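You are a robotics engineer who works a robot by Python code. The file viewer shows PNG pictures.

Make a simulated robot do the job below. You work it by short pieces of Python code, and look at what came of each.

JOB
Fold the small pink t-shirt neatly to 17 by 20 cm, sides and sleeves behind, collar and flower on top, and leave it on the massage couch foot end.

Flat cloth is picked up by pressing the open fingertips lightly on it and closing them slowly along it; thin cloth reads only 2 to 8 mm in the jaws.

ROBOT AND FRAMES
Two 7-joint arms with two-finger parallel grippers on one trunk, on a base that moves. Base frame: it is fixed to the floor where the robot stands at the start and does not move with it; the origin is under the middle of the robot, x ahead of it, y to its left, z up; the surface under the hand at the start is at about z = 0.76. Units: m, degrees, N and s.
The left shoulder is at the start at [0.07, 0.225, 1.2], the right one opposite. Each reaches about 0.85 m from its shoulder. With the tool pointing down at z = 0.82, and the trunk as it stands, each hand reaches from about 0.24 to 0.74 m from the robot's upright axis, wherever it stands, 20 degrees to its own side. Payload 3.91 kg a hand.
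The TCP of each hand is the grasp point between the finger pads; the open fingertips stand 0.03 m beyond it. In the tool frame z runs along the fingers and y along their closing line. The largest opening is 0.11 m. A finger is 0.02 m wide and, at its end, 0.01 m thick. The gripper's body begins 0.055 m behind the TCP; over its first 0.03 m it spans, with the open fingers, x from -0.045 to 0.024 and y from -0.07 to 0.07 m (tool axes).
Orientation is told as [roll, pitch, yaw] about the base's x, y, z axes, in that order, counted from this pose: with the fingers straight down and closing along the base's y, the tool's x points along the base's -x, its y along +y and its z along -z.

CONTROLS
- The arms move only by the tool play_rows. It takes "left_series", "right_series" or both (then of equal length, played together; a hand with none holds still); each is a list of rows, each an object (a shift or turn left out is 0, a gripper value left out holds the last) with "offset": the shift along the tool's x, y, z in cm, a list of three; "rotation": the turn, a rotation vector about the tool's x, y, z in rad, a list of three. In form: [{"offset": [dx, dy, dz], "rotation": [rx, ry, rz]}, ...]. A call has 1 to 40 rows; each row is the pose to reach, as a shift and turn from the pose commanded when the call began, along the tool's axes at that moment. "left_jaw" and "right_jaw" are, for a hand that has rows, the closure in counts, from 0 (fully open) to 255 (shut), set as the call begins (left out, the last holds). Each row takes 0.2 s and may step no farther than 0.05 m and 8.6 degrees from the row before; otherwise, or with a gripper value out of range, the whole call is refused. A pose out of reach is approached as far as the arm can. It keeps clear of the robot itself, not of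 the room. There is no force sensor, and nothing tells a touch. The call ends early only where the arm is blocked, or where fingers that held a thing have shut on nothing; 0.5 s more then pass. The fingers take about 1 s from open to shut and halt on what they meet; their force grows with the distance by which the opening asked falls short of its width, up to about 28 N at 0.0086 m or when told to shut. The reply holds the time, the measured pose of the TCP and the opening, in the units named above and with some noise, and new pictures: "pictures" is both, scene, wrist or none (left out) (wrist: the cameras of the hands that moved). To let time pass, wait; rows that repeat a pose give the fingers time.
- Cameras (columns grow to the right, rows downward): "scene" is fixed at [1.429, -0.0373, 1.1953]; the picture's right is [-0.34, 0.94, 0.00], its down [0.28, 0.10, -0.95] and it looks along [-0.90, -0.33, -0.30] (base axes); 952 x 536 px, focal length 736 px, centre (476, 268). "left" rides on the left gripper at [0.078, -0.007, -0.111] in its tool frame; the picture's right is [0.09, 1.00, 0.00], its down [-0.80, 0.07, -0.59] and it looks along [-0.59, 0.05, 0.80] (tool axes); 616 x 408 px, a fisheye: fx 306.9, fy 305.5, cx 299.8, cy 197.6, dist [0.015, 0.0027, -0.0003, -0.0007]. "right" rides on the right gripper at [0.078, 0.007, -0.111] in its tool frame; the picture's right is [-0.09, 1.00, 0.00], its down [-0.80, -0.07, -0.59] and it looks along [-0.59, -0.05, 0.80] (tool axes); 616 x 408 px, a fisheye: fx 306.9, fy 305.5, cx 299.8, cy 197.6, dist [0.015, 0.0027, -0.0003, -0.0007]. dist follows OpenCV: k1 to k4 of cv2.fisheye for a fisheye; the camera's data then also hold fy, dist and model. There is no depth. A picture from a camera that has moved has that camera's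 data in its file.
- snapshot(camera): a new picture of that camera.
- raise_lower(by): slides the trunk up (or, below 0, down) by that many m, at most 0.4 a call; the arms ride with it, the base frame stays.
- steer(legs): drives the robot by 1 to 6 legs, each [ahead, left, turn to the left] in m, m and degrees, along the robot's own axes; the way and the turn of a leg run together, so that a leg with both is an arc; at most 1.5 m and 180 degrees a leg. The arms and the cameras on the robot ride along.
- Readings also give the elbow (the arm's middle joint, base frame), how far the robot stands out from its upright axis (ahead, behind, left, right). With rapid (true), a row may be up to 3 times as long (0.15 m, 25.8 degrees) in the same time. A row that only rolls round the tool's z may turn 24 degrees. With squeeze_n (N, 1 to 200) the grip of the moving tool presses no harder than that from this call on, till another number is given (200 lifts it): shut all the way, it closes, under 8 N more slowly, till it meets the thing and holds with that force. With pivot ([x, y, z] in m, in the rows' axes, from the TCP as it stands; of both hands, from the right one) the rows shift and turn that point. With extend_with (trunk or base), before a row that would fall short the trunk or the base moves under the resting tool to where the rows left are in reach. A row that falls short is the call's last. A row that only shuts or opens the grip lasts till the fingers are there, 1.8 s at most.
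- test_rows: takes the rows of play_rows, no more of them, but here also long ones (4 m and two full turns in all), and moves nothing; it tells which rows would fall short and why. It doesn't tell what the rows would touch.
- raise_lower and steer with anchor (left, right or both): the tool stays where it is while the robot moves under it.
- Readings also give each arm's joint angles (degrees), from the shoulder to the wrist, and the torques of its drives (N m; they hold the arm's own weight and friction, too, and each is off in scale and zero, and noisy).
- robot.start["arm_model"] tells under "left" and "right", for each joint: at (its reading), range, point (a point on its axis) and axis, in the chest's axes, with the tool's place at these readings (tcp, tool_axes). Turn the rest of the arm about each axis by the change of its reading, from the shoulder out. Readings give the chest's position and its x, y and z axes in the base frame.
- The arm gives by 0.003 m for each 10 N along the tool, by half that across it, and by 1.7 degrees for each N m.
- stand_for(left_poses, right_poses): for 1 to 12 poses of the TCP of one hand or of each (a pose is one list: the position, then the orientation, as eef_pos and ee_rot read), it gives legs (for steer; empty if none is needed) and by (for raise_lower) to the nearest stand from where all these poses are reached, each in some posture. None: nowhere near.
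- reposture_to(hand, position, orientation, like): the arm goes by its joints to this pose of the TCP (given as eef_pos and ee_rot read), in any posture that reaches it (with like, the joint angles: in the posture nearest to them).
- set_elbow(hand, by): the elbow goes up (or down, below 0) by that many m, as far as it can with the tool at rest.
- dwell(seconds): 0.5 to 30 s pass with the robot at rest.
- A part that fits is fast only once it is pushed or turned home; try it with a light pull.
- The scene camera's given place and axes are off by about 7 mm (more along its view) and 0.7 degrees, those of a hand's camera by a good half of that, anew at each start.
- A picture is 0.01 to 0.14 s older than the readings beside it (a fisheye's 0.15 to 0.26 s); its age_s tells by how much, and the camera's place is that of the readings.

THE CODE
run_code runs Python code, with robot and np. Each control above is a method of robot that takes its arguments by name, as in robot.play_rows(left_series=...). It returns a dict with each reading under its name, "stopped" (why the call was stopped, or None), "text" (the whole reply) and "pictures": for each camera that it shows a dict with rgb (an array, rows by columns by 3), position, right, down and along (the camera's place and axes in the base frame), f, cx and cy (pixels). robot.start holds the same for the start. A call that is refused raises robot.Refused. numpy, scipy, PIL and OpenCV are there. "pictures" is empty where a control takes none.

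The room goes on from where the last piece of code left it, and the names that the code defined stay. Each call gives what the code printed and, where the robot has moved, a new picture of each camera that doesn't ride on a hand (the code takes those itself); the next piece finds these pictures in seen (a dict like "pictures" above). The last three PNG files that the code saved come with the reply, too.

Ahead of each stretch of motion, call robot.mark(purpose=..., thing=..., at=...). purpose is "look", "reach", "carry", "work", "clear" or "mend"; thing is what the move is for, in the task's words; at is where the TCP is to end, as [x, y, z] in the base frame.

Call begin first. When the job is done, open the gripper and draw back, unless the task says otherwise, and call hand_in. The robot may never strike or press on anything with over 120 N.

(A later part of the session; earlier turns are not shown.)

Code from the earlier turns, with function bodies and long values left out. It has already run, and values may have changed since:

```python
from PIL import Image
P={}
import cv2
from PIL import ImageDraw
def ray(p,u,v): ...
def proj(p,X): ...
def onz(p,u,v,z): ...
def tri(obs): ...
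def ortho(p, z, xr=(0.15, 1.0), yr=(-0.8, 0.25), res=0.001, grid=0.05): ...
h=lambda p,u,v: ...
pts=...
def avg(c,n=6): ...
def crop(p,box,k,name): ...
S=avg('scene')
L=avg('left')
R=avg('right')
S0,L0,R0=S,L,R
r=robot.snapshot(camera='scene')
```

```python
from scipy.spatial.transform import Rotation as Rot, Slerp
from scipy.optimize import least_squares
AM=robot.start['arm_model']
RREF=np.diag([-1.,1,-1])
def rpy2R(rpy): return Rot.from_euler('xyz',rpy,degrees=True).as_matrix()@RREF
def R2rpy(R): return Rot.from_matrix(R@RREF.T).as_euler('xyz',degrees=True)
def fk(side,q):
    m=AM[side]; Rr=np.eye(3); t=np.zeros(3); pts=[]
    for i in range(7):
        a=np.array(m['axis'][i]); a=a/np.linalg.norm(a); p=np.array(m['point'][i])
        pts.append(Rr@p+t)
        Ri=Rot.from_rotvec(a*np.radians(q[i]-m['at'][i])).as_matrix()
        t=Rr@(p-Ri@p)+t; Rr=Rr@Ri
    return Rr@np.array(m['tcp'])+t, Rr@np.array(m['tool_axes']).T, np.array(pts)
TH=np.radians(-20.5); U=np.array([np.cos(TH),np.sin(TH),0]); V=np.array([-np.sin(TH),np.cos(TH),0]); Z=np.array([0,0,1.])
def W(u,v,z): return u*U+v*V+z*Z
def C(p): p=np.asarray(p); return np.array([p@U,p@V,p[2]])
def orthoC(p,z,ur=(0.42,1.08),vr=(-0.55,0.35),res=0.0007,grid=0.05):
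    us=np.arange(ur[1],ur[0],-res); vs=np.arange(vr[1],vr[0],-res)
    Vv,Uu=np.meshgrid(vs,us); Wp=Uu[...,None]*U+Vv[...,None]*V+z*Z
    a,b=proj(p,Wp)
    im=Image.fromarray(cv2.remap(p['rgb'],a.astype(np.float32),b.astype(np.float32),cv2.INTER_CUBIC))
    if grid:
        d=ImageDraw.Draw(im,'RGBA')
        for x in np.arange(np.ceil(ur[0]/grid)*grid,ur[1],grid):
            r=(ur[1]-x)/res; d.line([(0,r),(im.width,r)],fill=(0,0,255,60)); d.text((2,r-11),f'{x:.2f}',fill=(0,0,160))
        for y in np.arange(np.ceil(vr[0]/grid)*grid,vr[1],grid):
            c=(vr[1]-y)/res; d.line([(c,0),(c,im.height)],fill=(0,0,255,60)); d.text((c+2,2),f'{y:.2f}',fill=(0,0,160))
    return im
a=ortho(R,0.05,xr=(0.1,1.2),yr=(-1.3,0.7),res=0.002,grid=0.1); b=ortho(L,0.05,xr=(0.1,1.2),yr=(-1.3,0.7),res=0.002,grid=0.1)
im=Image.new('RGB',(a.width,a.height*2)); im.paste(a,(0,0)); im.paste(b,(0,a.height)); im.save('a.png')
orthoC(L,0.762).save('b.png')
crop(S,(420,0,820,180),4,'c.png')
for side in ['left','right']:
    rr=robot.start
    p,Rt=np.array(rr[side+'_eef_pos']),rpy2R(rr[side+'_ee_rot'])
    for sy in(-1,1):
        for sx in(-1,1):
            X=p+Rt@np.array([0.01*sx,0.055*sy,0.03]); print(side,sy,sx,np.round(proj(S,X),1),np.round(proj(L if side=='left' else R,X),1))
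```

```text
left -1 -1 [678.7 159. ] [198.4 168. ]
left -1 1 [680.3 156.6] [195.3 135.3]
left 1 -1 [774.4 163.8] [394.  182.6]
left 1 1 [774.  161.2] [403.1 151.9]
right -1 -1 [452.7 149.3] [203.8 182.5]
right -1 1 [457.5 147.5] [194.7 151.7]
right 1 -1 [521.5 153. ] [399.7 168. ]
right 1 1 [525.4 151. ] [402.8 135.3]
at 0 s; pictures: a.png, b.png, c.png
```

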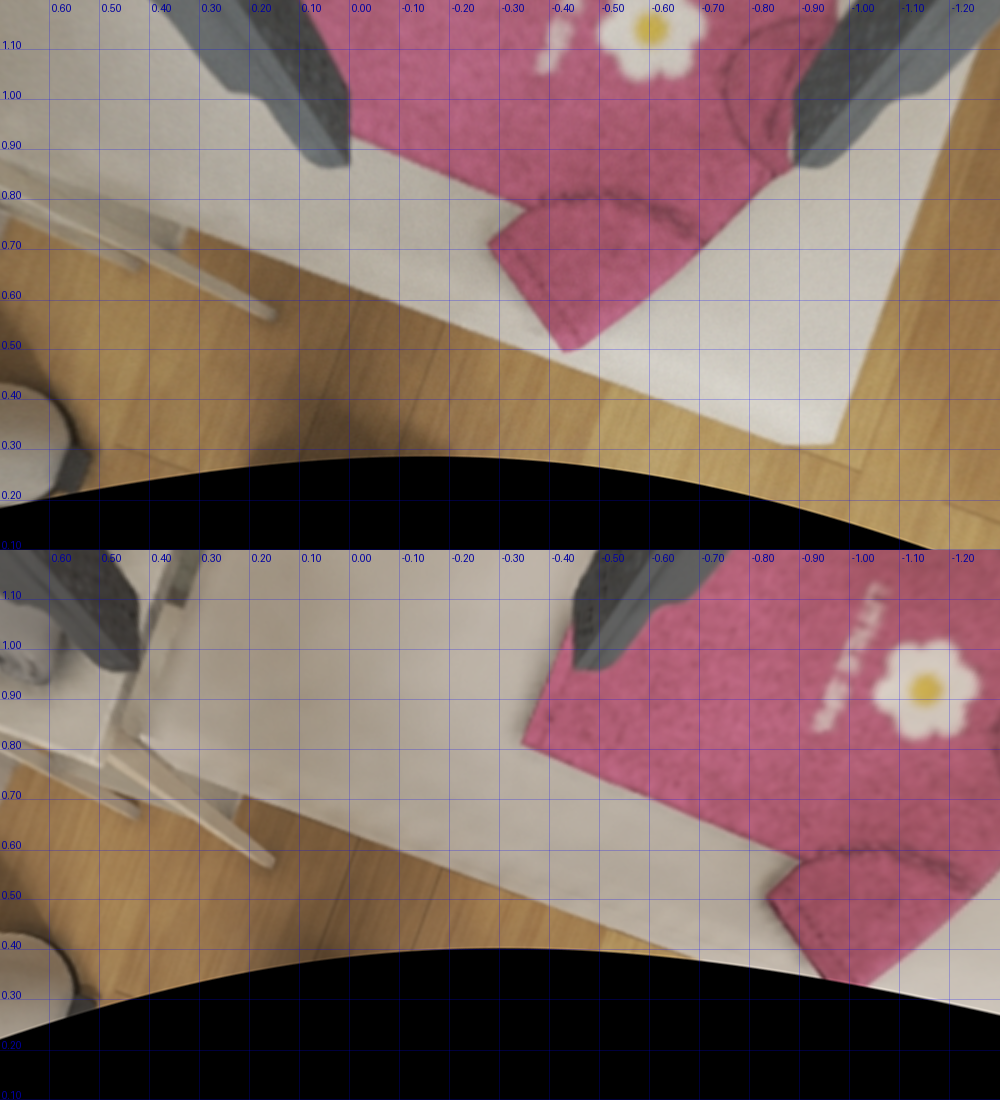

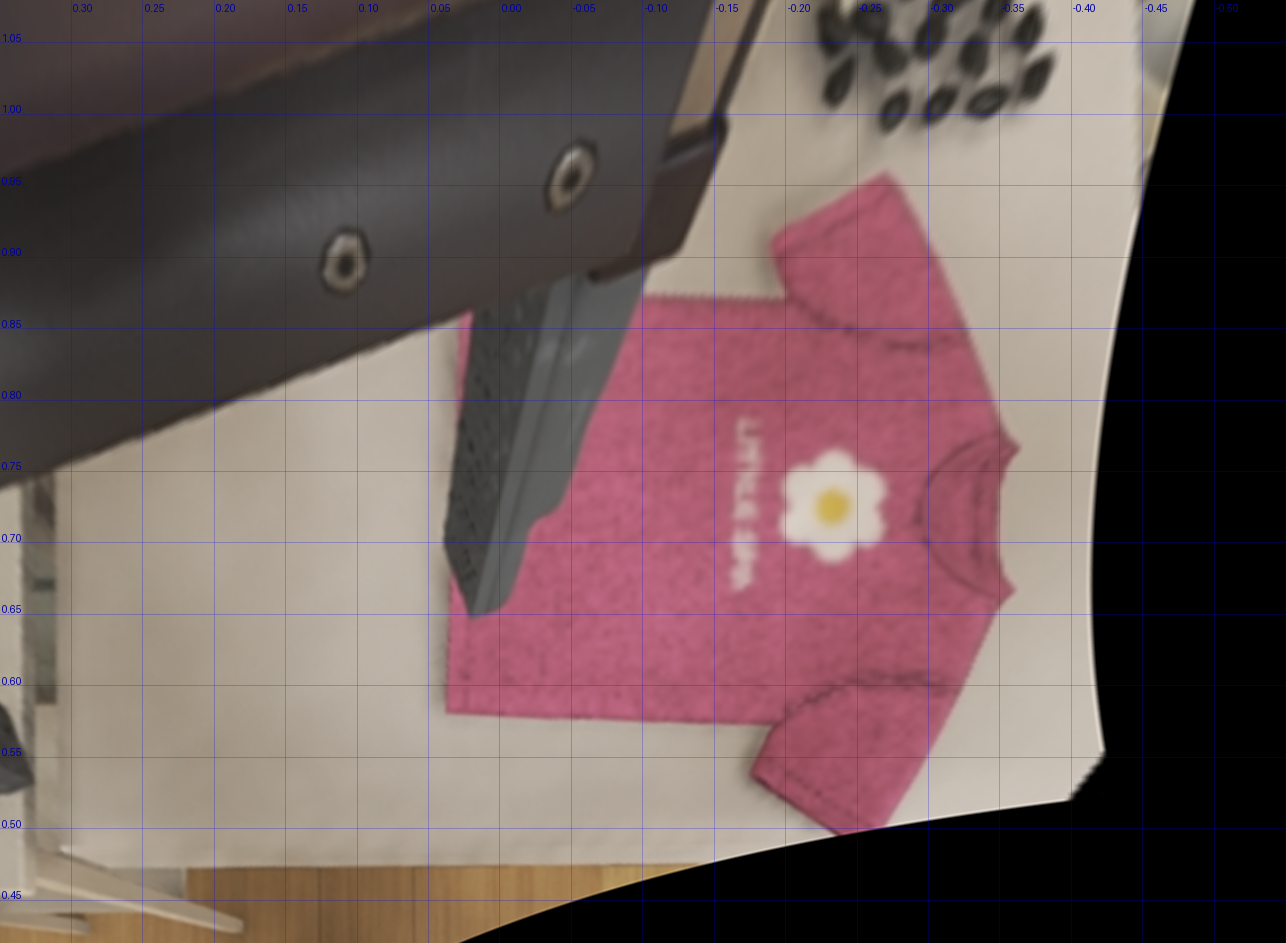

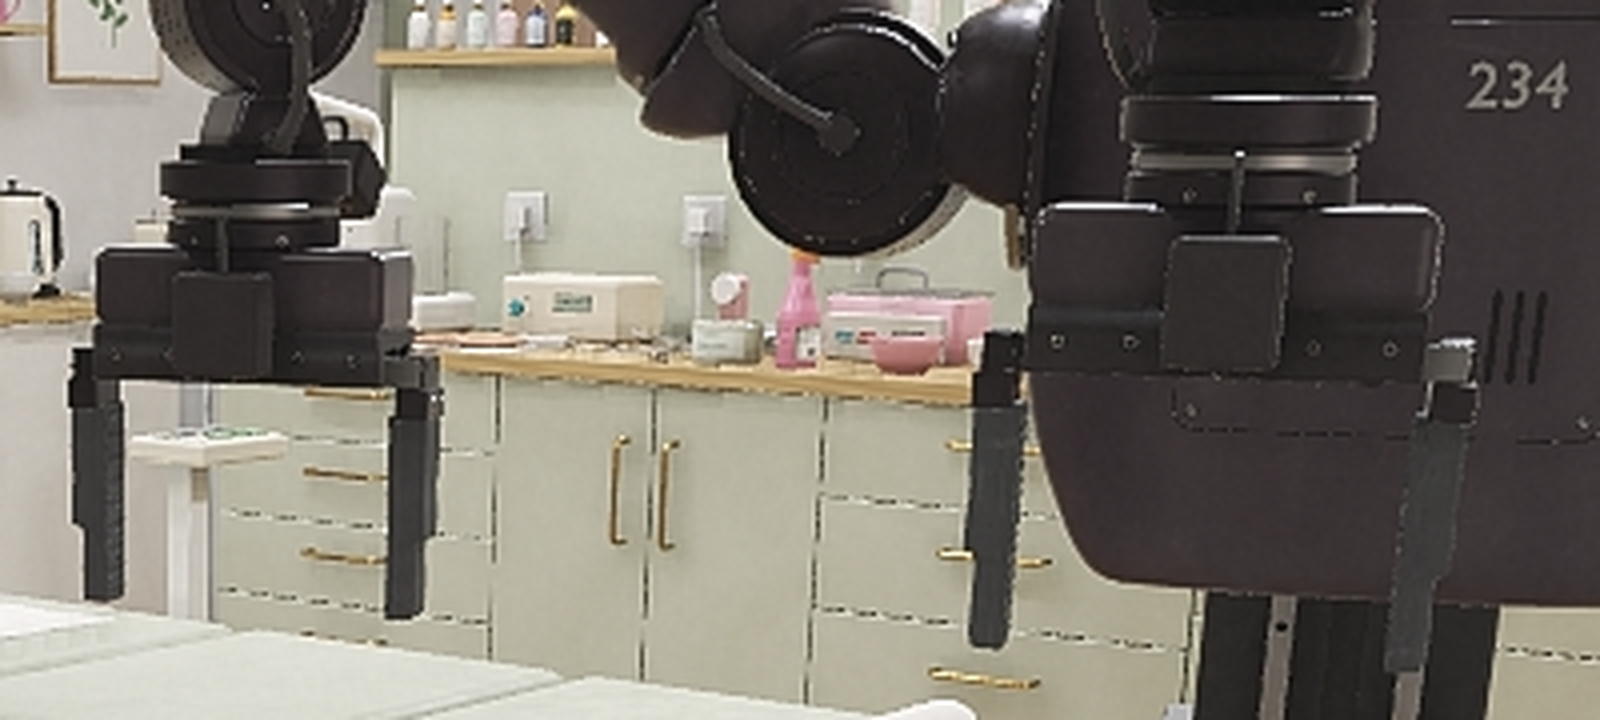

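```python
def Rc(yaw,tilt=0.,tdir=0.):
    """tool rotation: yaw about z from couch-aligned; then fingers tilt by tilt deg toward couch direction tdir (0=+u,90=+v)"""
    R0=Rot.from_euler('z',np.degrees(TH)+yaw,degrees=True).as_matrix()@RREF
    d=np.cos(np.radians(tdir))*U+np.sin(np.radians(tdir))*V
    ax=np.cross(-Z,d)
    return Rot.from_rotvec(ax*np.radians(tilt)).as_matrix()@R0
def jac(side,q):
    m=AM[side]; Rr=np.eye(3); t=np.zeros(3); ps=[];ax=[]
    for i in range(7):
        a=np.array(m['axis'][i]); a=a/np.linalg.norm(a); p=np.array(m['point'][i])
        ps.append(Rr@p+t); ax.append(Rr@a)
        Ri=cv2.Rodrigues(a*np.radians(q[i]-m['at'][i]))[0]
        t=Rr@(p-Ri@p)+t; Rr=Rr@Ri
    x=Rr@np.array(m['tcp'])+t; Rt=Rr@np.array(m['tool_axes']).T
    J=np.array([np.r_[np.cross(a,x-p),a] for a,p in zip(ax,ps)]).T
    return x,Rt,J,np.array(ps)
def ik(side,q,p,Rt,it=60,null=0.3):
    rg=np.array(AM[side]['range']); q=np.array(q,float); mid=rg.mean(1); half=(rg[:,1]-rg[:,0])/2
    for k in range(it):
        x,Rx,J,ps=jac(side,q)
        e=np.r_[p-x,0.2*cv2.Rodrigues(Rt@Rx.T)[0].ravel()]; Jw=J.copy(); Jw[3:]*=0.2
        Ji=Jw.T@np.linalg.inv(Jw@Jw.T+1e-4*np.eye(6))
        g=-((q-mid)/half)**7*(null if k<it-8 else 0)
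        dq=Ji@e+(np.eye(7)-np.linalg.pinv(Jw)@Jw)@g
        dq*=min(1,0.3/max(1e-9,np.abs(dq).max()))
        q=np.clip(q+np.degrees(dq),rg[:,0],rg[:,1])
    x,Rx,J,ps=jac(side,q)
    return q,np.linalg.norm(p-x)+0.2*np.linalg.norm(cv2.Rodrigues(Rt@Rx.T)[0]),ps
def tochest(st,p,Rt):
    u0,v0,hd,zc=st
    Rb=Rot.from_euler('z',np.degrees(TH)+hd,degrees=True).as_matrix()
    return Rb.T@(p-W(u0,v0,zc))-[0.004,-0.0026,0],Rb.T@Rt
def study(side,q,st,poses,n=4):
    pp,RR=None,None
    for name,p,Rt in poses:
        pc,Rcs=tochest(st,p,Rt)
        if pp is None: pp,RR,_=fk(side,q)
        sl=Slerp([0,1],Rot.from_matrix([RR,Rcs]))
        for s in np.linspace(0,1,n+1)[1:]:
            q,e,ps=ik(side,q,pp+(pc-pp)*s,sl(s).as_matrix(),it=25)
        pp,RR=pc,Rcs
        print(side,name,np.round(q),'err %.3f'%e,'elbow',np.round(ps[3],2))
    return q
qL=np.array(robot.start['left_joint angles']); qR=np.array(robot.start['right_joint angles'])
st=(0.17,-0.16,0,1.12)
for yaw in(90,-90):
    print('yaw',yaw)
    study('left',qL,st,[('grasp',W(.815,.015,.785),Rc(yaw)),('hang',W(.88,.015,1.13),Rc(yaw,20)),('lay',W(.55,.015,.79),Rc(yaw,45)),('g2',W(.785,.015,.785),Rc(yaw)),('end2',W(.655,.015,.79),Rc(yaw,45))])
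    study('right',qR,st,[('grasp',W(.805,-.33,.785),Rc(yaw)),('hang',W(.88,-.33,1.13),Rc(yaw,20)),('lay',W(.55,-.33,.79),Rc(yaw,45)),('g2',W(.85,-.25,.785),Rc(yaw)),('end2',W(.58,-.25,.79),Rc(yaw,45))])
```

```text
yaw 90
left grasp [  93.    7. -128.   40.  -67.   30. -142.] err 0.000 elbow [0.37 0.25 0.01]
left hang [ 125.   -2. -147.   32.  -66.   58. -141.] err 0.026 elbow [0.32 0.2  0.16]
left lay [ 101.   50. -141.  140.  -32.  -68. -120.] err 0.000 elbow [0.27 0.45 0.02]
left g2 [  95.   16. -121.   55.  -68.   21. -138.] err 0.000 elbow [0.36 0.29 0.02]
left end2 [  81.   57. -110.  124.  -35.  -56. -139.] err 0.000 elbow [ 0.24  0.47 -0.03]
right grasp [-66. 147.  41.  66. -50.  31.  57.] err 0.251 elbow [ 0.31 -0.37  0.09]
right hang [-52. 147.  51.  50. -73.  36.  41.] err 0.277 elbow [ 0.28 -0.37  0.15]
right lay [-66. 147.  35. 139. -50. -65.  96.] err 0.071 elbow [ 0.31 -0.38  0.09]
right g2 [-66. 147.  42.  59. -48.  34.  64.] err 0.384 elbow [ 0.31 -0.37  0.09]
right end2 [-66. 147.  53. 133. -81. -57. 128.] err 0.252 elbow [ 0.31 -0.37  0.1 ]
yaw -90
left grasp [ 150.  -23. -147.   98.   58.   58. -172.] err 0.659 elbow [0.22 0.1  0.23]
left hang [ 170.  -23. -147.   94.   72.   68. -172.] err 0.654 elbow [0.13 0.1  0.27]
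left lay [ 150.  -23. -147.  143.   -8.  -36. -172.] err 0.372 elbow [0.22 0.1  0.23]
left g2 [ 151.  -23. -147.  102.   54.   55. -172.] err 0.632 elbow [0.21 0.1  0.23]
left end2 [ 156.  -23. -147.  131.    9.  -11. -172.] err 0.511 elbow [0.19 0.1  0.24]
right grasp [-66. 147.  77.  63. -84.   1. 172.] err 0.426 elbow [ 0.31 -0.37  0.1 ]
right hang [-66. 147. 109.  31. -84. -22. 172.] err 0.320 elbow [ 0.3  -0.37  0.11]
right lay [-66. 147.  59. 136. -84. -54. 172.] err 0.576 elbow [ 0.31 -0.37  0.1 ]
right g2 [-66. 147.  82.  56. -84.  -1. 172.] err 0.496 elbow [ 0.31 -0.37  0.11]
right end2 [-66. 147.  66. 128. -84. -42. 172.] err 0.569 elbow [ 0.31 -0.37  0.1 ]
at 0 s; pictures: none, as the robot has not moved
```

```python
rng=np.random.default_rng(0)
def multi(side,st,p,Rt,n=24):
    rg=np.array(AM[side]['range']); pc,Rcs=tochest(st,p,Rt); out=[]
    for k in range(n):
        q,e,ps=ik(side,rg[:,0]+rng.random(7)*(rg[:,1]-rg[:,0]),pc,Rcs,it=50)
        if e<0.002 and not any(np.abs(q-o[0]).max()<15 for o in out): out.append((q,np.minimum(q-rg[:,0],rg[:,1]-q).min(),ps[3]))
    for o in sorted(out,key=lambda o:-o[1]): print('  ',side,np.round(o[0]),'margin %.0f'%o[1],np.round(o[2],2))
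    return out
for yaw in(90,-90):
    print(yaw); multi('right',st,W(.805,-.33,.785),Rc(yaw)); multi('left',st,W(.815,.015,.785),Rc(yaw))
print(robot.stand_for(left_poses=[list(W(.815,.015,.785))+list(R2rpy(Rc(90)))],right_poses=[list(W(.85,-.25,.785))+list(R2rpy(Rc(90)))]))
```

```text
90
   right [  91.   10. -117.   42.  -72.   20.   34.] margin 12 [ 0.36 -0.26 -0.  ]
   right [  41.   -4.   -3.   62.   -5. -104.  -81.] margin 11 [ 0.28 -0.2  -0.21]
   right [  45.   -3.  -16.   56.   44. -104. -119.] margin 11 [ 0.29 -0.2  -0.2 ]
   right [  48.   -5.   12.   51.  -56. -105.  -39.] margin 10 [ 0.3  -0.2  -0.18]
   right [ 96. -20. 131.  47.  64.  30. 148.] margin 3 [ 0.35 -0.13  0.02]
   right [ 88. -22. 108.  39.  77.  13. 162.] margin 1 [ 0.35 -0.13 -0.01]
   left [  93.    7. -128.   40.  -67.   30. -142.] margin 17 [0.37 0.25 0.01]
   left [  51.   -3.   10.   46.  -57. -102.  142.] margin 13 [ 0.31  0.21 -0.17]
   left [  51.   -4.  -17.   46.   57. -102.   47.] margin 13 [ 0.31  0.2  -0.17]
   left [  43.   -3.   -4.   59.    1. -103.   94.] margin 12 [ 0.29  0.21 -0.2 ]
   left [  46.   -4.    7.   54.  -38. -103.  126.] margin 12 [ 0.3   0.21 -0.19]
   left [ 90. -17. 119.  35.  73.  23. -21.] margin 6 [ 0.36  0.15 -0.01]
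-90
   right [  94.   10. -125.   45.  -67.   27. -140.] margin 17 [ 0.36 -0.26  0.01]
   right [  42.   -3.   -9.   61.   18. -104.   82.] margin 11 [ 0.28 -0.2  -0.21]
   right [  42.   -5.    2.   61.  -22. -104.  113.] margin 11 [ 0.28 -0.2  -0.21]
   right [  45.   -3.  -16.   56.   42. -104.   62.] margin 11 [ 0.29 -0.2  -0.2 ]
   right [  46.   -5.   10.   54.  -49. -105.  135.] margin 10 [ 0.3  -0.2  -0.19]
   right [ 88. -22. 106.  38.  78.  12. -18.] margin 1 [ 0.35 -0.13 -0.02]
   left [  54.   -6.  -16.   41.   65. -101. -141.] margin 14 [ 0.32  0.19 -0.16]
   left [  47.   -4.    8.   52.  -43. -103.  -50.] margin 12 [ 0.3   0.21 -0.19]
   left [  44.   -3.   -9.   58.   18. -103.  -99.] margin 12 [ 0.29  0.21 -0.2 ]
   left [  90.    7. -118.   34.  -74.   22.   30.] margin 10 [ 0.37  0.25 -0.01]
   left [ 95. -17. 132.  42.  64.  32. 150.] margin 6 [0.36 0.15 0.01]
{'stopped': None, 'text': 'legs: [[0.3, -0.225, 0.0]]\nby: 0.0', 'legs': [[0.3, -0.225, 0.0]], 'by': 0.0, 'pictures': {}}
at 0 s; pictures: scene
```

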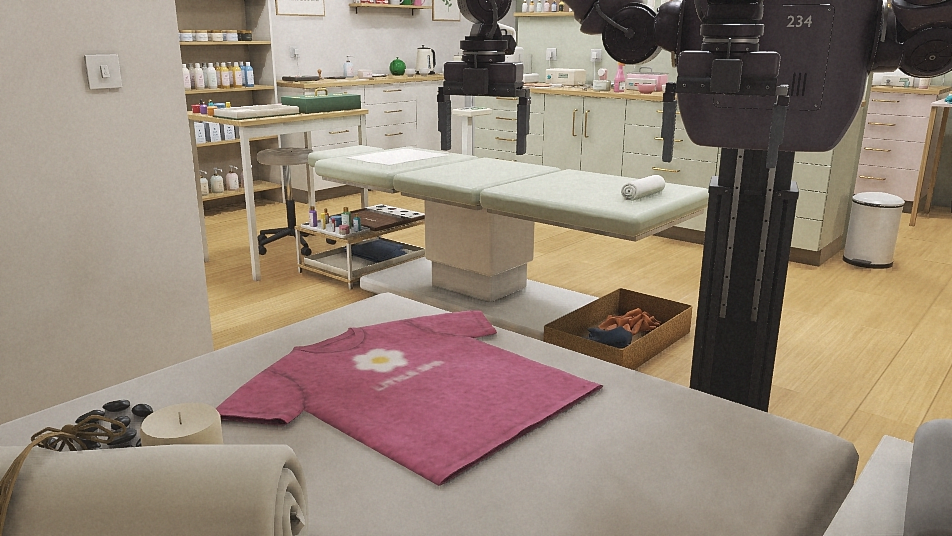

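```python
print('wall foot',[np.round(C(onz(R,u,v,0)),2) for u,v in[(25,40),(27,100),(32,135)]])
st=(0.19,-0.155,0,1.2)
q1=study('left',qL,st,[('hover',W(.815,.015,.90),Rc(90)),('grasp',W(.815,.015,.785),Rc(90)),('hang',W(.88,.015,1.13),Rc(90,20)),('lay',W(.58,.015,.79),Rc(90,40)),('g2',W(.79,.015,.785),Rc(90)),('end2',W(.66,.015,.79),Rc(90,45))])
q2=study('right',np.array([91,15,-117,50,-70,20,34.]),st,[('hover',W(.805,-.32,.90),Rc(90)),('grasp',W(.805,-.32,.785),Rc(90)),('hang',W(.88,-.32,1.13),Rc(90,20)),('lay',W(.58,-.32,.79),Rc(90,40)),('g2',W(.85,-.26,.785),Rc(30)),('end2',W(.60,-.26,.79),Rc(30,45))])
qh,e,_=ik('right',[95,15,-125,50,-68,25,34.],*tochest(st,W(.805,-.32,.90),Rc(90)))
print(qh,e)
for s in np.linspace(0,1,7):
    x,Rt,ps=fk('right',qR+(qh-qR)*s); print(np.round(x+[0.19,-0.155,1.2],2),np.round(Rt[:,2],2),np.round(ps[3]+[0.19,-0.155,1.2],2))
```

```text
wall foot [array([ 0.7, -1.5,  0. ]), array([ 1.01, -1.52,  0.  ]), array([ 1.21, -1.52,  0.  ])]
left hover [ 100.   13. -125.   54.  -69.   27. -137.] err 0.000 elbow [0.36 0.28 0.04]
left grasp [  84.    8. -123.   39.  -63.   21. -142.] err 0.000 elbow [ 0.36  0.25 -0.04]
left hang [ 122.   12. -126.   53.  -70.   29. -138.] err 0.000 elbow [0.32 0.28 0.15]
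left lay [  82.   52. -136.  127.   -7.  -64. -148.] err 0.000 elbow [ 0.26  0.45 -0.04]
left g2 [  85.   15. -117.   51.  -64.   13. -140.] err 0.000 elbow [ 0.36  0.29 -0.04]
left end2 [  81.   49. -129.  116.   -7.  -58. -149.] err 0.000 elbow [ 0.27  0.44 -0.05]
right hover [  98.   16. -119.   57.  -72.   21.   42.] err 0.000 elbow [ 0.36 -0.29  0.04]
right grasp [  81.   11. -110.   40.  -69.   10.   32.] err 0.000 elbow [ 0.36 -0.26 -0.05]
right hang [ 120.   13. -121.   51.  -73.   26.   40.] err 0.000 elbow [ 0.33 -0.27  0.14]
right lay [  62.   59. -117.  127.    4.  -65.   10.] err 0.000 elbow [ 0.21 -0.47 -0.09]
right g2 [ 59.  -5. -12.  20. -38. -76.  17.] err 0.000 elbow [ 0.33 -0.19 -0.13]
right end2 [  45.   46. -106.  119.   38.  -70.   35.] err 0.000 elbow [ 0.22 -0.43 -0.16]
[  98.4268945    15.66251135 -118.83585983   56.59999433  -71.83057991
   21.40559441   42.26824944] 2.435541875787129e-16
[ 0.55 -0.55  1.06] [ 0. -0. -1.] [ 0.27 -0.62  1.38]
[ 0.57 -0.58  1.01] [ 0.11  0.29 -0.95] [ 0.25 -0.66  1.29]
[ 0.6  -0.55  0.94] [ 0.12  0.52 -0.85] [ 0.28 -0.68  1.2 ]
[ 0.64 -0.47  0.88] [ 0.02  0.64 -0.77] [ 0.35 -0.66  1.14]
[ 0.68 -0.37  0.84] [-0.12  0.59 -0.8 ] [ 0.44 -0.6   1.13]
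[ 0.72 -0.32  0.84] [-0.17  0.37 -0.91] [ 0.51 -0.53  1.16]
[ 0.8  -0.32  0.9 ] [ 0.  0. -1.] [ 0.55 -0.44  1.24]
at 0 s; pictures: none, as the robot has not moved
```

```python
GL=W(.817,.015,.787); GR=W(.806,-.318,.787)
robot.mark(purpose='reach',thing='small pink t-shirt',at=[float(x) for x in GR])
r=robot.steer(legs=[[0.16,-0.187,-20.5]])
print(r['text'])
print(C(list(r['robot x, y, heading'][:2])+[0]),C(r['left_eef_pos']),C(r['right_eef_pos']))
S1=r['pictures']['scene']
L1=robot.snapshot(camera='left')['pictures']['left']; R1=robot.snapshot(camera='right')['pictures']['right']
r1=r
orthoC(L1,0.762).save('a.png'); orthoC(R1,0.762).save('b.png')
```

```text
time_s: 2.4
left_eef_pos: [0.5524, -0.44, 1.0787]
left_ee_rot: [0.3, 0.1, -20.9]
left_gripper_width: 0.1102
left_joint angles: [146.4, -11.0, -138.6, 87.9, -26.9, 56.6, -162.4]
left_joint torques: [15.04, 8.32, 1.59, -6.71, -0.14, 0.07, -0.05]
left_elbow: [0.405, -0.157, 1.435]
right_eef_pos: [0.3222, -0.7221, 1.0562]
right_ee_rot: [0.2, 0.2, -21.0]
right_gripper_width: 0.1102
right_joint angles: [2.5, 127.0, -1.1, 120.3, -70.8, 32.3, 124.8]
right_joint torques: [8.05, 10.99, 6.36, -4.14, -0.14, 0.06, 0.05]
right_elbow: [0.033, -0.678, 1.381]
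trunk travel left (down, up): [-0.695, 0.245]
robot x, y, heading: [0.1244, -0.2183, -20.8]
stands out: [0.53, 0.26, 0.29, 0.55]
chest position: [0.125, -0.2192, 1.1997]
chest axes: [[0.9341, -0.3571, -0.0035], [0.3571, 0.9341, 0.0027], [0.0023, -0.0037, 1.0]]
[ 0.19297229 -0.16090974  0.        ] [ 0.67150897 -0.21868121  1.0787    ] [ 0.55468053 -0.56353417  1.0562    ]
at 2 s; pictures: scene, a.png, b.png
```

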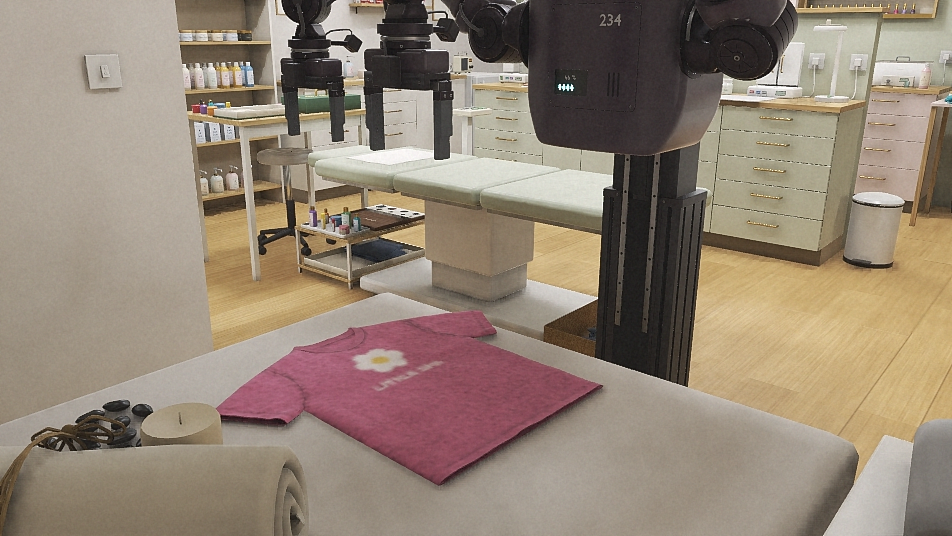

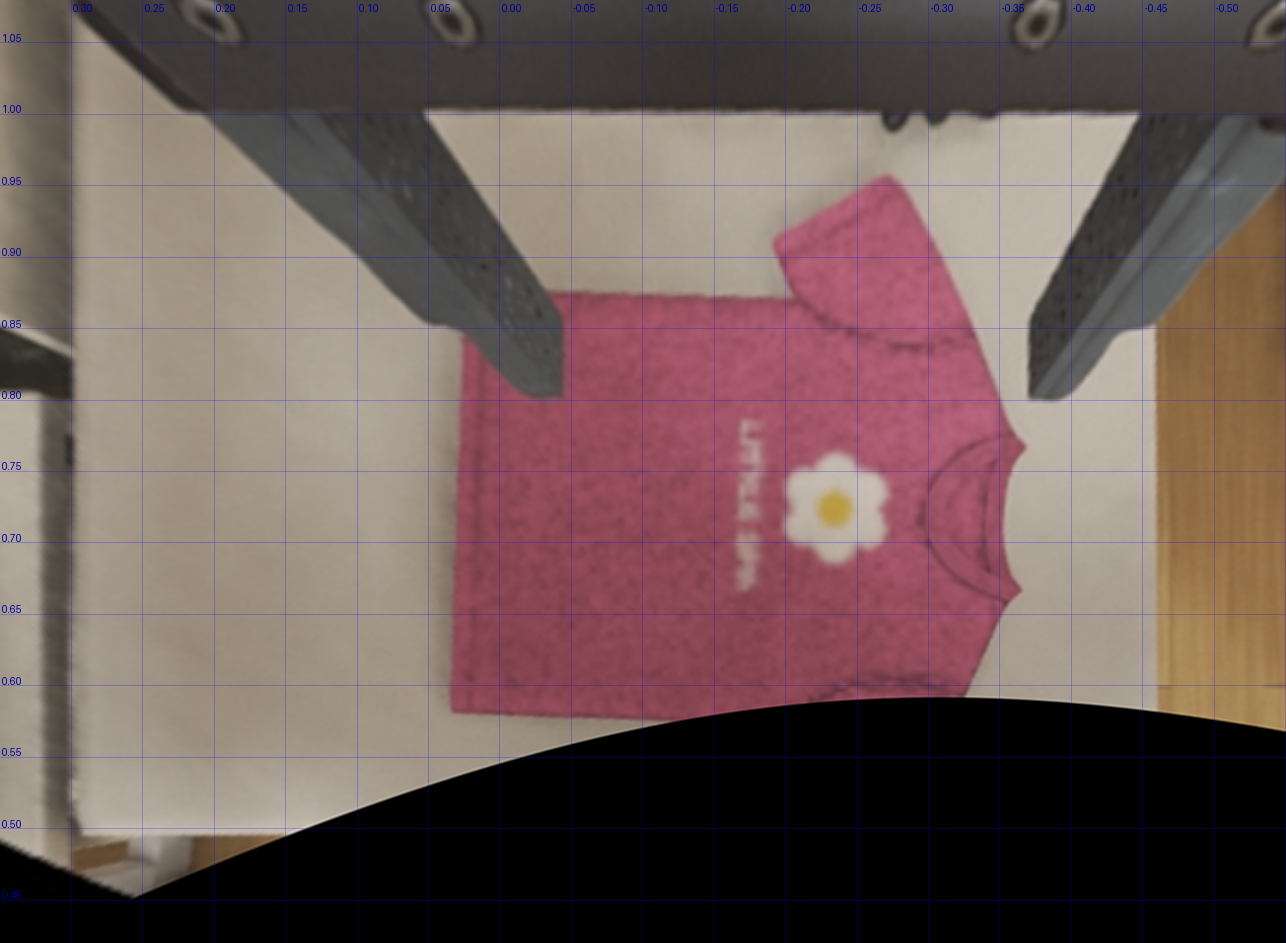

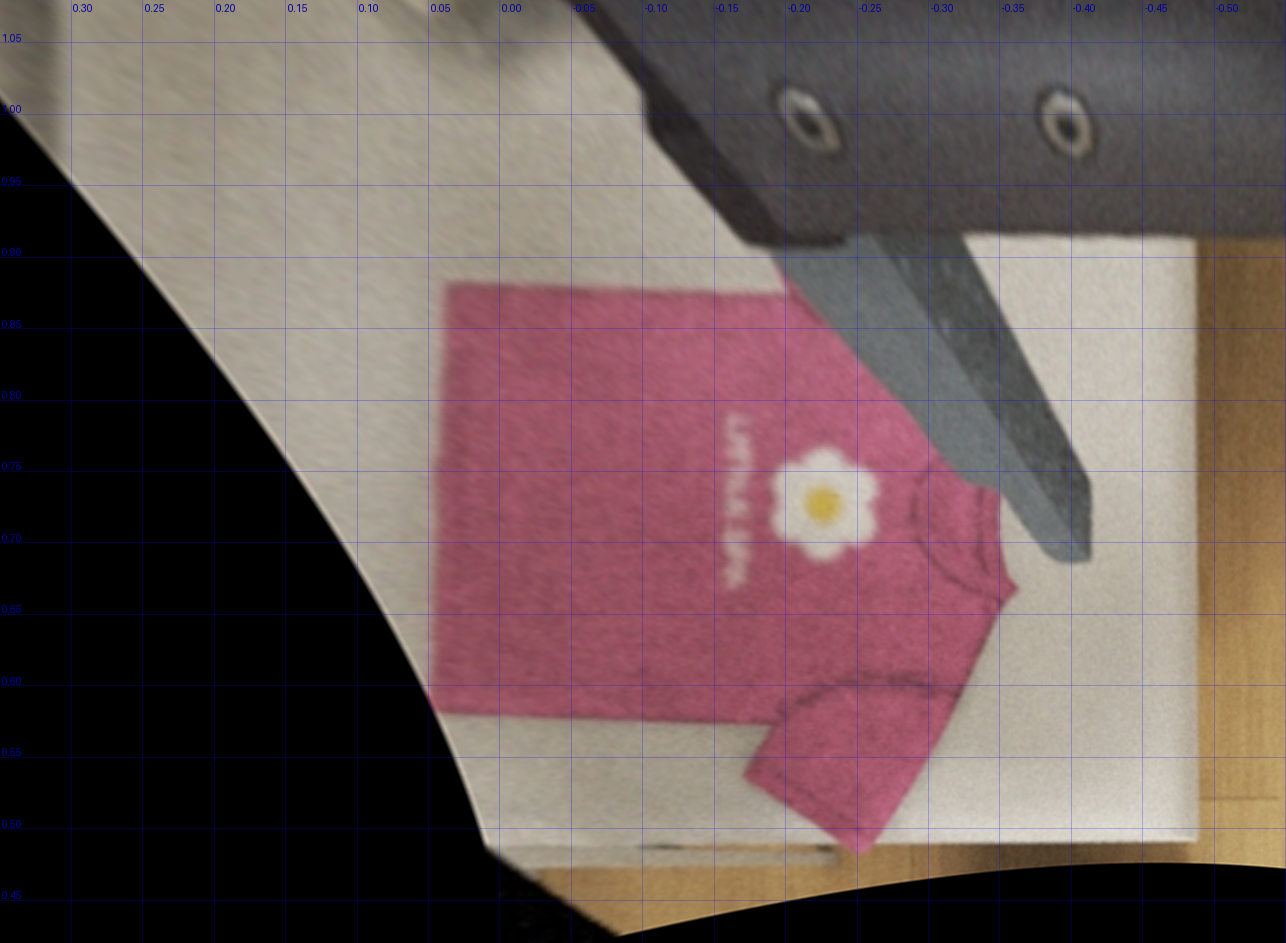

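```python
from scipy.interpolate import PchipInterpolator
CMD={}
def meas(r,s): return np.array(r[s+'_eef_pos']),rpy2R(r[s+'_ee_rot'])
for s in('left','right'): CMD[s]=meas(r1,s)
LAST=r1
def path(s,wps,n,ease=True,ts=None):
    p0,R0=CMD[s]
    ps=np.array([p0]+[w[0] for w in wps]); rv=np.array([np.zeros(3)]+[Rot.from_matrix(R0.T@w[1]).as_rotvec() for w in wps])
    if ts is None:
        d=np.maximum(np.linalg.norm(np.diff(ps,axis=0),axis=1),0.25*np.linalg.norm(np.diff(rv,axis=0),axis=1))+1e-6
        ts=np.r_[0,np.cumsum(d)]/d.sum()
    t=np.arange(1,n+1)/n
    if ease: t=0.5*t+0.5*(3*t**2-2*t**3)
    Pp=PchipInterpolator(ts,ps)(t); Rv=PchipInterpolator(ts,rv)(t)
    return [(p,R0@Rot.from_rotvec(v).as_matrix()) for p,v in zip(Pp,Rv)]
def rows(s,poses):
    p0,R0=CMD[s]
    return [{'offset':[float(x) for x in R0.T@(p-p0)*100],'rotation':[float(x) for x in Rot.from_matrix(R0.T@Rt).as_rotvec()]} for p,Rt in poses]
def jaw(w): return int(round(np.clip(255*(1-w/0.11),0,255)))
def show(r):
    print('t',r['time_s'],'stopped',r['stopped'])
    for s in('left','right'):
        p,Rt=meas(r,s)
        print(s,'uvz',np.round(C(p),4),'d_cmd mm',np.round(C(p-CMD[s][0])*1000,1),'rot err',np.round(np.degrees(Rot.from_matrix(Rt@CMD[s][1].T).as_rotvec()),1),'w',r[s+'_gripper_width'],'\n   q',r[s+'_joint angles'],'tau',r[s+'_joint torques'])
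def play(Lp=None,Rp=None,test=False,quiet=False,**kw):
    global LAST
    a={}
    if Lp is not None: a['left_series']=rows('left',Lp)
    if Rp is not None: a['right_series']=rows('right',Rp)
    if test:
        t=robot.test_rows(**a); print(t['text']); return t
    r=robot.play_rows(**a,**kw); LAST=r
    for s,pp in(('left',Lp),('right',Rp)):
        if pp is not None: CMD[s]=pp[-1] if r['stopped'] is None else meas(r,s)
    if not quiet: show(r)
    extra=[l for l in r['text'].split('\n') if not l.startswith(('time_s','left_','right_','trunk','robot x','stands','chest'))]
    if extra: print(extra)
    return r
HL=W(.817,.005,.90); HR=W(.806,-.318,.93)
Lp=path('left',[(HL,Rc(90))],14)
t=play(Lp,test=True)
if 'short' not in t['text'] or 'no row' in t['text'].lower() or 'none' in t['text'].lower():
    print('ok')
```

```text
every row is in reach
ok
at 2 s; pictures: scene
```

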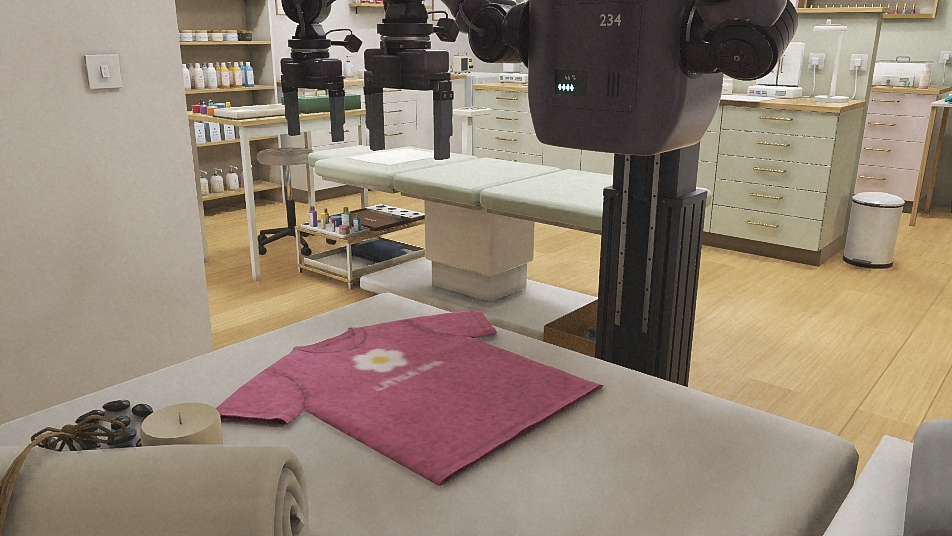

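```python
robot.mark(purpose='reach',thing='small pink t-shirt',at=[float(x) for x in GL])
r=play(Lp,left_jaw=jaw(0.05))
robot.mark(purpose='reach',thing='small pink t-shirt',at=[float(x) for x in GR])
r=robot.reposture_to(hand='right',position=[float(x) for x in HR],orientation=[float(x) for x in R2rpy(Rc(90))],like=[102,16,-120,58,-72,23,43])
CMD['right']=(HR,Rc(90)); LAST=r; show(r); print(r['text'])
r2=r
S2=robot.snapshot(camera='scene')['pictures']['scene']
L2=robot.snapshot(camera='left')['pictures']['left']; R2=robot.snapshot(camera='right')['pictures']['right']
orthoC(L2,0.762,ur=(0.55,1.0),vr=(-0.2,0.2),res=0.0005).save('a.png'); orthoC(R2,0.762,ur=(0.5,1.05),vr=(-0.5,0.0),res=0.0005).save('b.png')
```

```text
t 6.3 stopped None
left uvz [0.8163 0.0059 0.9011] d_cmd mm [-0.7  0.9  1.1] rot err [ 0.   0.  -0.2] w 0.0507 
   q [102.7, 13.6, -128.4, 57.5, -65.2, 28.8, -133.6] tau [21.46, 0.26, 4.82, -3.74, -0.06, 0.11, -0.09]
right uvz [ 0.5549 -0.5631  1.0564] d_cmd mm [0.2 0.4 0.2] rot err [0. 0. 0.] w 0.1102 
   q [2.8, 126.9, -1.5, 120.2, -70.8, 32.2, 124.5] tau [7.98, 10.97, 6.13, -4.23, -0.08, 0.02, 0.02]
["left joints allow a turn about the tool's z of: [50.0, -320.0]"]
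t 10.8 stopped None
left uvz [0.8165 0.0068 0.9005] d_cmd mm [-0.5  1.8  0.5] rot err [-0.1  0.  -0.2] w 0.0507 
   q [102.9, 13.9, -128.2, 58.1, -65.3, 28.6, -133.3] tau [21.33, 0.49, 4.36, -3.74, -0.05, 0.11, -0.03]
right uvz [ 0.8075 -0.3177  0.9291] d_cmd mm [ 1.5  0.3 -0.9] rot err [-0.1 -0.1  0.2] w 0.1102 
   q [103.6, 14.9, -121.0, 59.5, -72.4, 24.7, 44.3] tau [21.44, 0.44, 5.82, -3.22, -0.03, -0.08, 0.06]
time_s: 10.8
left_eef_pos: [0.7672, -0.2796, 0.9005]
left_ee_rot: [0.0, 0.1, 69.3]
left_gripper_width: 0.0507
left_joint angles: [102.9, 13.9, -128.2, 58.1, -65.3, 28.6, -133.3]
left_joint torques: [21.33, 0.49, 4.36, -3.74, -0.05, 0.11, -0.03]
left_elbow: [0.559, -0.08, 1.254]
right_eef_pos: [0.6451, -0.5804, 0.9291]
right_ee_rot: [-0.1, 0.1, 69.7]
right_gripper_width: 0.1102
right_joint angles: [103.6, 14.9, -121.0, 59.5, -72.4, 24.7, 44.3]
right_joint torques: [21.44, 0.44, 5.82, -3.22, -0.03, -0.08, 0.06]
right_elbow: [0.355, -0.609, 1.259]
trunk travel left (down, up): [-0.695, 0.245]
robot x, y, heading: [0.1244, -0.2182, -20.8]
stands out: [0.69, 0.26, 0.36, 0.37]
chest position: [0.1285, -0.217, 1.1996]
chest axes: [[0.9341, -0.357, -0.0056], [0.357, 0.9341, 0.0], [0.0052, -0.002, 1.0]]
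at 11 s; pictures: scene, a.png, b.png
```

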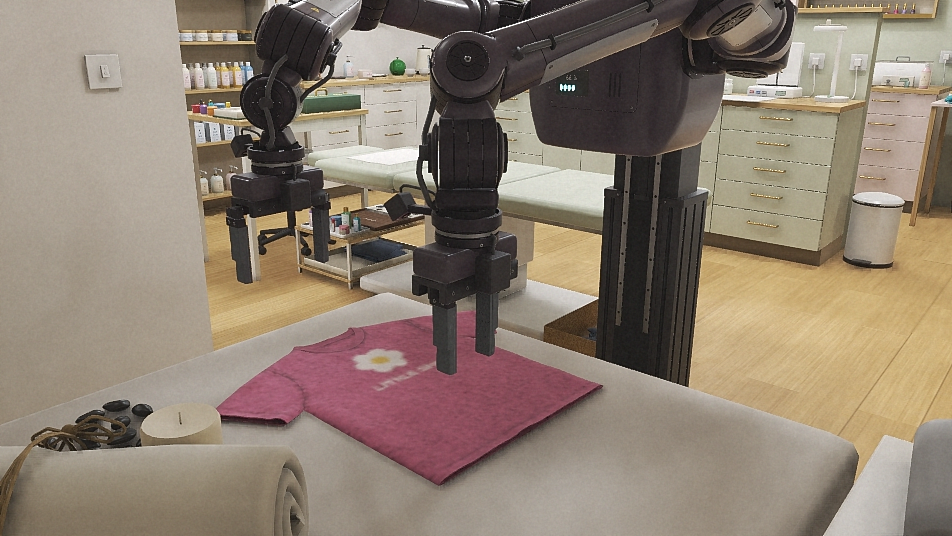

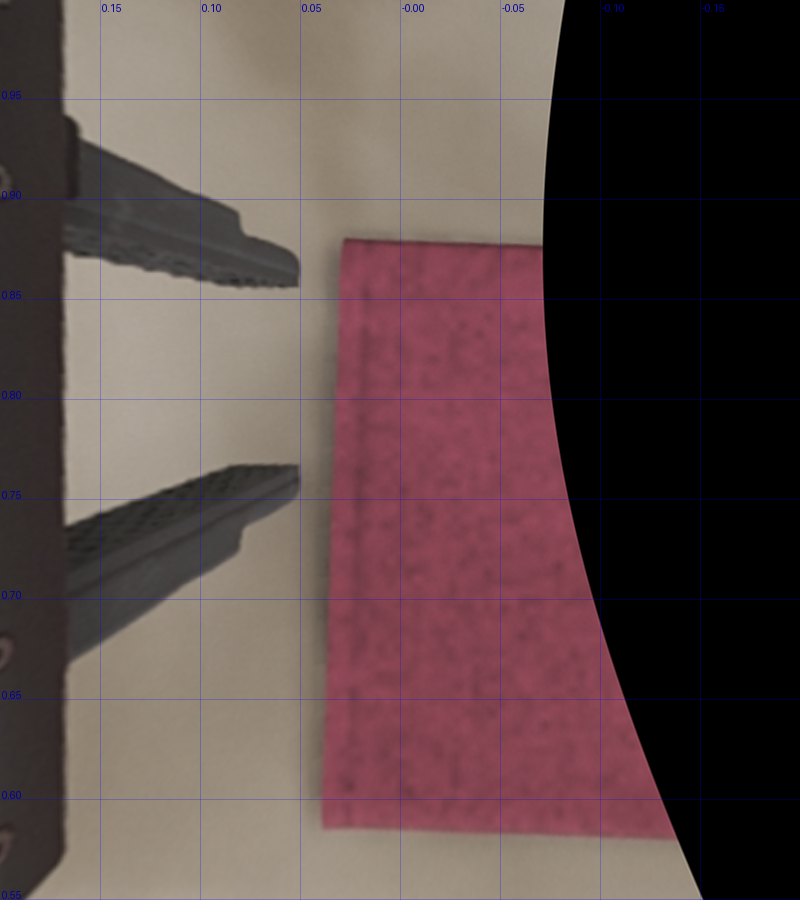

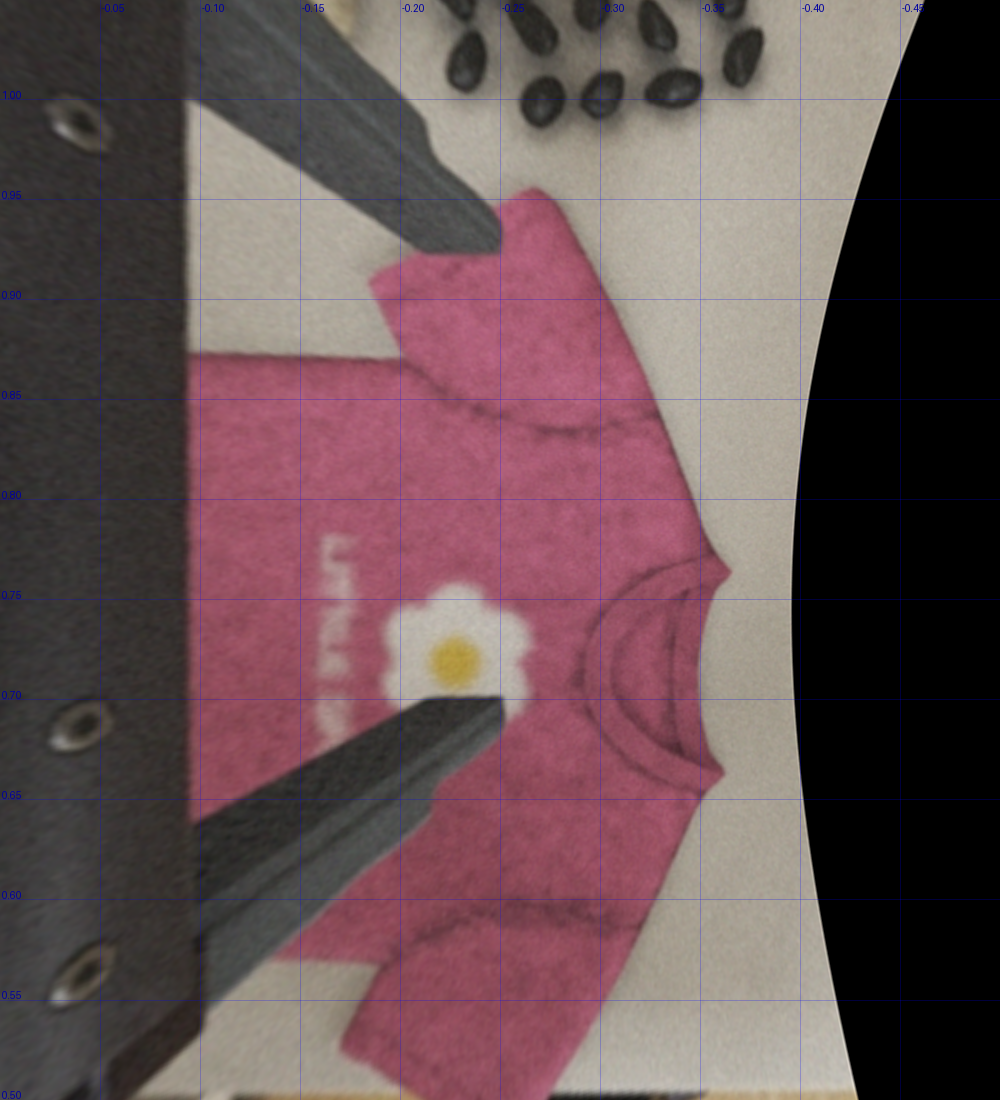

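```python
CAL={'scene':np.zeros(6),'left':np.zeros(6),'right':np.zeros(6)}
def cal(p,c,x=None):
    x=CAL[c] if x is None else x
    M=np.array([p['right'],p['down'],p['along']]).T
    uu,_,vv=np.linalg.svd(M); M=uu@vv
    q=dict(p); M2=M@Rot.from_rotvec(x[3:]).as_matrix()
    q['position']=p['position']+M@x[:3]; q['right'],q['down'],q['along']=M2.T
    return q
def feat(rgb):
    f=rgb.astype(np.float32)+2; s=f.sum(-1)
    return np.stack([(f[...,0]-f[...,1])/s,(f[...,1]-f[...,2])/s],-1)
def patch(p,u0,v0,z,hw=0.016,res=0.0005):
    g=np.arange(-hw,hw+1e-9,res); Vv,Uu=np.meshgrid(v0-g,u0-g)
    a,b=proj(p,Uu[...,None]*U+Vv[...,None]*V+z*Z)
    return cv2.remap(p['rgb'],a.astype(np.float32),b.astype(np.float32),cv2.INTER_CUBIC)
views={'S':(S0,'scene'),'L0':(L0,'left'),'R0':(R0,'right'),'L1':(L1,'left'),'R1':(R1,'right'),'L2':(L2,'left'),'R2':(R2,'right')}
LM={'flower':((.723,-.234),['L1','S','L0','R0','R1','R2']),
'colF':((.767,-.36),['L1','S','L0','R2']),
'colN':((.667,-.358),['L1','S','L0','R1','R2']),
'pitF':((.871,-.203),['L1','S','L0','R2']),
'slvF':((.908,-.195),['L1','L0','R2']),
'pitN':((.573,-.195),['R1','S','L0','R0','R2']),
'slvN':((.537,-.177),['R1','S','L0','R0']),
'hemN':((.585,.033),['L2','S','L0','L1']),
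'hemF':((.876,.025),['L2','S','R1']),
'txt':((.778,-.175),['L1','S','L0','R0','R1','R2'])}
def measure():
    obs=[]
    for k,((u0,v0),vs) in LM.items():
        T=feat(patch(cal(*views[vs[0]]),u0,v0,0.762,0.014))
        for vn in vs:
            pc=cal(*views[vn]); I=feat(patch(pc,u0,v0,0.762,0.034))
            M=cv2.matchTemplate(cv2.GaussianBlur(I,(0,0),2),cv2.GaussianBlur(T,(0,0),2),cv2.TM_CCOEFF_NORMED)
            i,j=np.unravel_index(M.argmax(),M.shape)
            X=W(u0-(i-40)*0.0005,v0-(j-40)*0.0005,0.762)
            if M.max()>0.85: obs.append((k,vn,np.array(proj(pc,X))))
            else: print('drop',k,vn,M.max())
    return obs
obs=measure(); names=list(LM)
def res(x,pr=False):
    cs=dict(zip(['scene','left','right'],x[:18].reshape(3,6))); X=dict(zip(names,x[18:].reshape(-1,3)))
    pv={n:cal(p,c,cs[c]) for n,(p,c) in views.items()}
    o=[(np.array(proj(pv[vn],X[k]))-uv)/(1.0 if vn=='S' else 0.5) for k,vn,uv in obs]
    if pr: print([(k,vn,np.round(e,1).tolist()) for (k,vn,_),e in zip(obs,o) if np.abs(e).max()>1.5])
    pri=[cs['scene']/np.r_[[.006]*3,[.009]*3],cs['left']/np.r_[[.003]*3,[.005]*3],cs['right']/np.r_[[.003]*3,[.005]*3]]
    zs=x[18:].reshape(-1,3)[:,2]
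    return np.concatenate(o+pri+[(zs-zs.mean())/0.003])
x0=np.r_[np.zeros(18),np.concatenate([W(*LM[k][0],0.762) for k in names])]
sol=least_squares(res,x0,loss='soft_l1',x_scale=0.003); res(sol.x,True)
for c,x in zip(['scene','left','right'],sol.x[:18].reshape(3,6)): CAL[c]=x; print(c,np.round(x[:3]*1000,1),np.round(np.degrees(x[3:]),2))
for k,X in zip(names,sol.x[18:].reshape(-1,3)): print(k,np.round(C(X),4))
cov=np.linalg.inv(sol.jac.T@sol.jac); print('sd flower',np.sqrt(np.diag(cov))[18:21])
def drawtips(p,r,sides,k,box,name):
    im=Image.fromarray(p['rgb']).crop(box); im=im.resize((im.width*k,im.height*k),Image.LANCZOS); d=ImageDraw.Draw(im)
    for s in sides:
        pp,Rt=meas(r,s); w=r[s+'_gripper_width']/2
        for sy in(-1,1):
            q=[proj(p,pp+Rt@np.array([a,sy*(w+b),0.03])) for a,b in[(-.01,0),(.01,0),(.01,.01),(-.01,.01),(-.01,0)]]
            d.line([((u+.5-box[0])*k,(v+.5-box[1])*k) for u,v in q],fill=(0,255,0))
    im.save(name)
drawtips(cal(S2,'scene'),r2,['left','right'],4,(210,220,530,400),'a.png')
drawtips(cal(L2,'left'),r2,['left'],4,(180,100,420,240),'b.png')
drawtips(cal(R2,'right'),r2,['right'],4,(170,100,430,240),'c.png')
```

```text
[('hemF', 'R1', [-2.1, 1.1])]
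scene [11.1 -0.4  2.9] [-0.04 -0.01 -0.07]
left [ 3.   0.5 -3.7] [ 0.11 -0.13  0.04]
right [-0.1 -2.8  1.2] [-0.01 -0.14 -0.01]
flower [ 0.7202 -0.2325  0.7652]
colF [ 0.7653 -0.3593  0.7614]
colN [ 0.6648 -0.3573  0.7613]
pitF [ 0.871  -0.2014  0.7605]
slvF [ 0.9067 -0.1934  0.7627]
pitN [ 0.5709 -0.1968  0.7605]
slvN [ 0.5357 -0.1812  0.762 ]
hemN [0.5779 0.0325 0.7604]
hemF [0.8746 0.0241 0.761 ]
txt [ 0.7754 -0.1732  0.7645]
sd flower [0.00062201 0.00065267 0.00282477]
at 11 s; pictures: a.png, b.png, c.png
```

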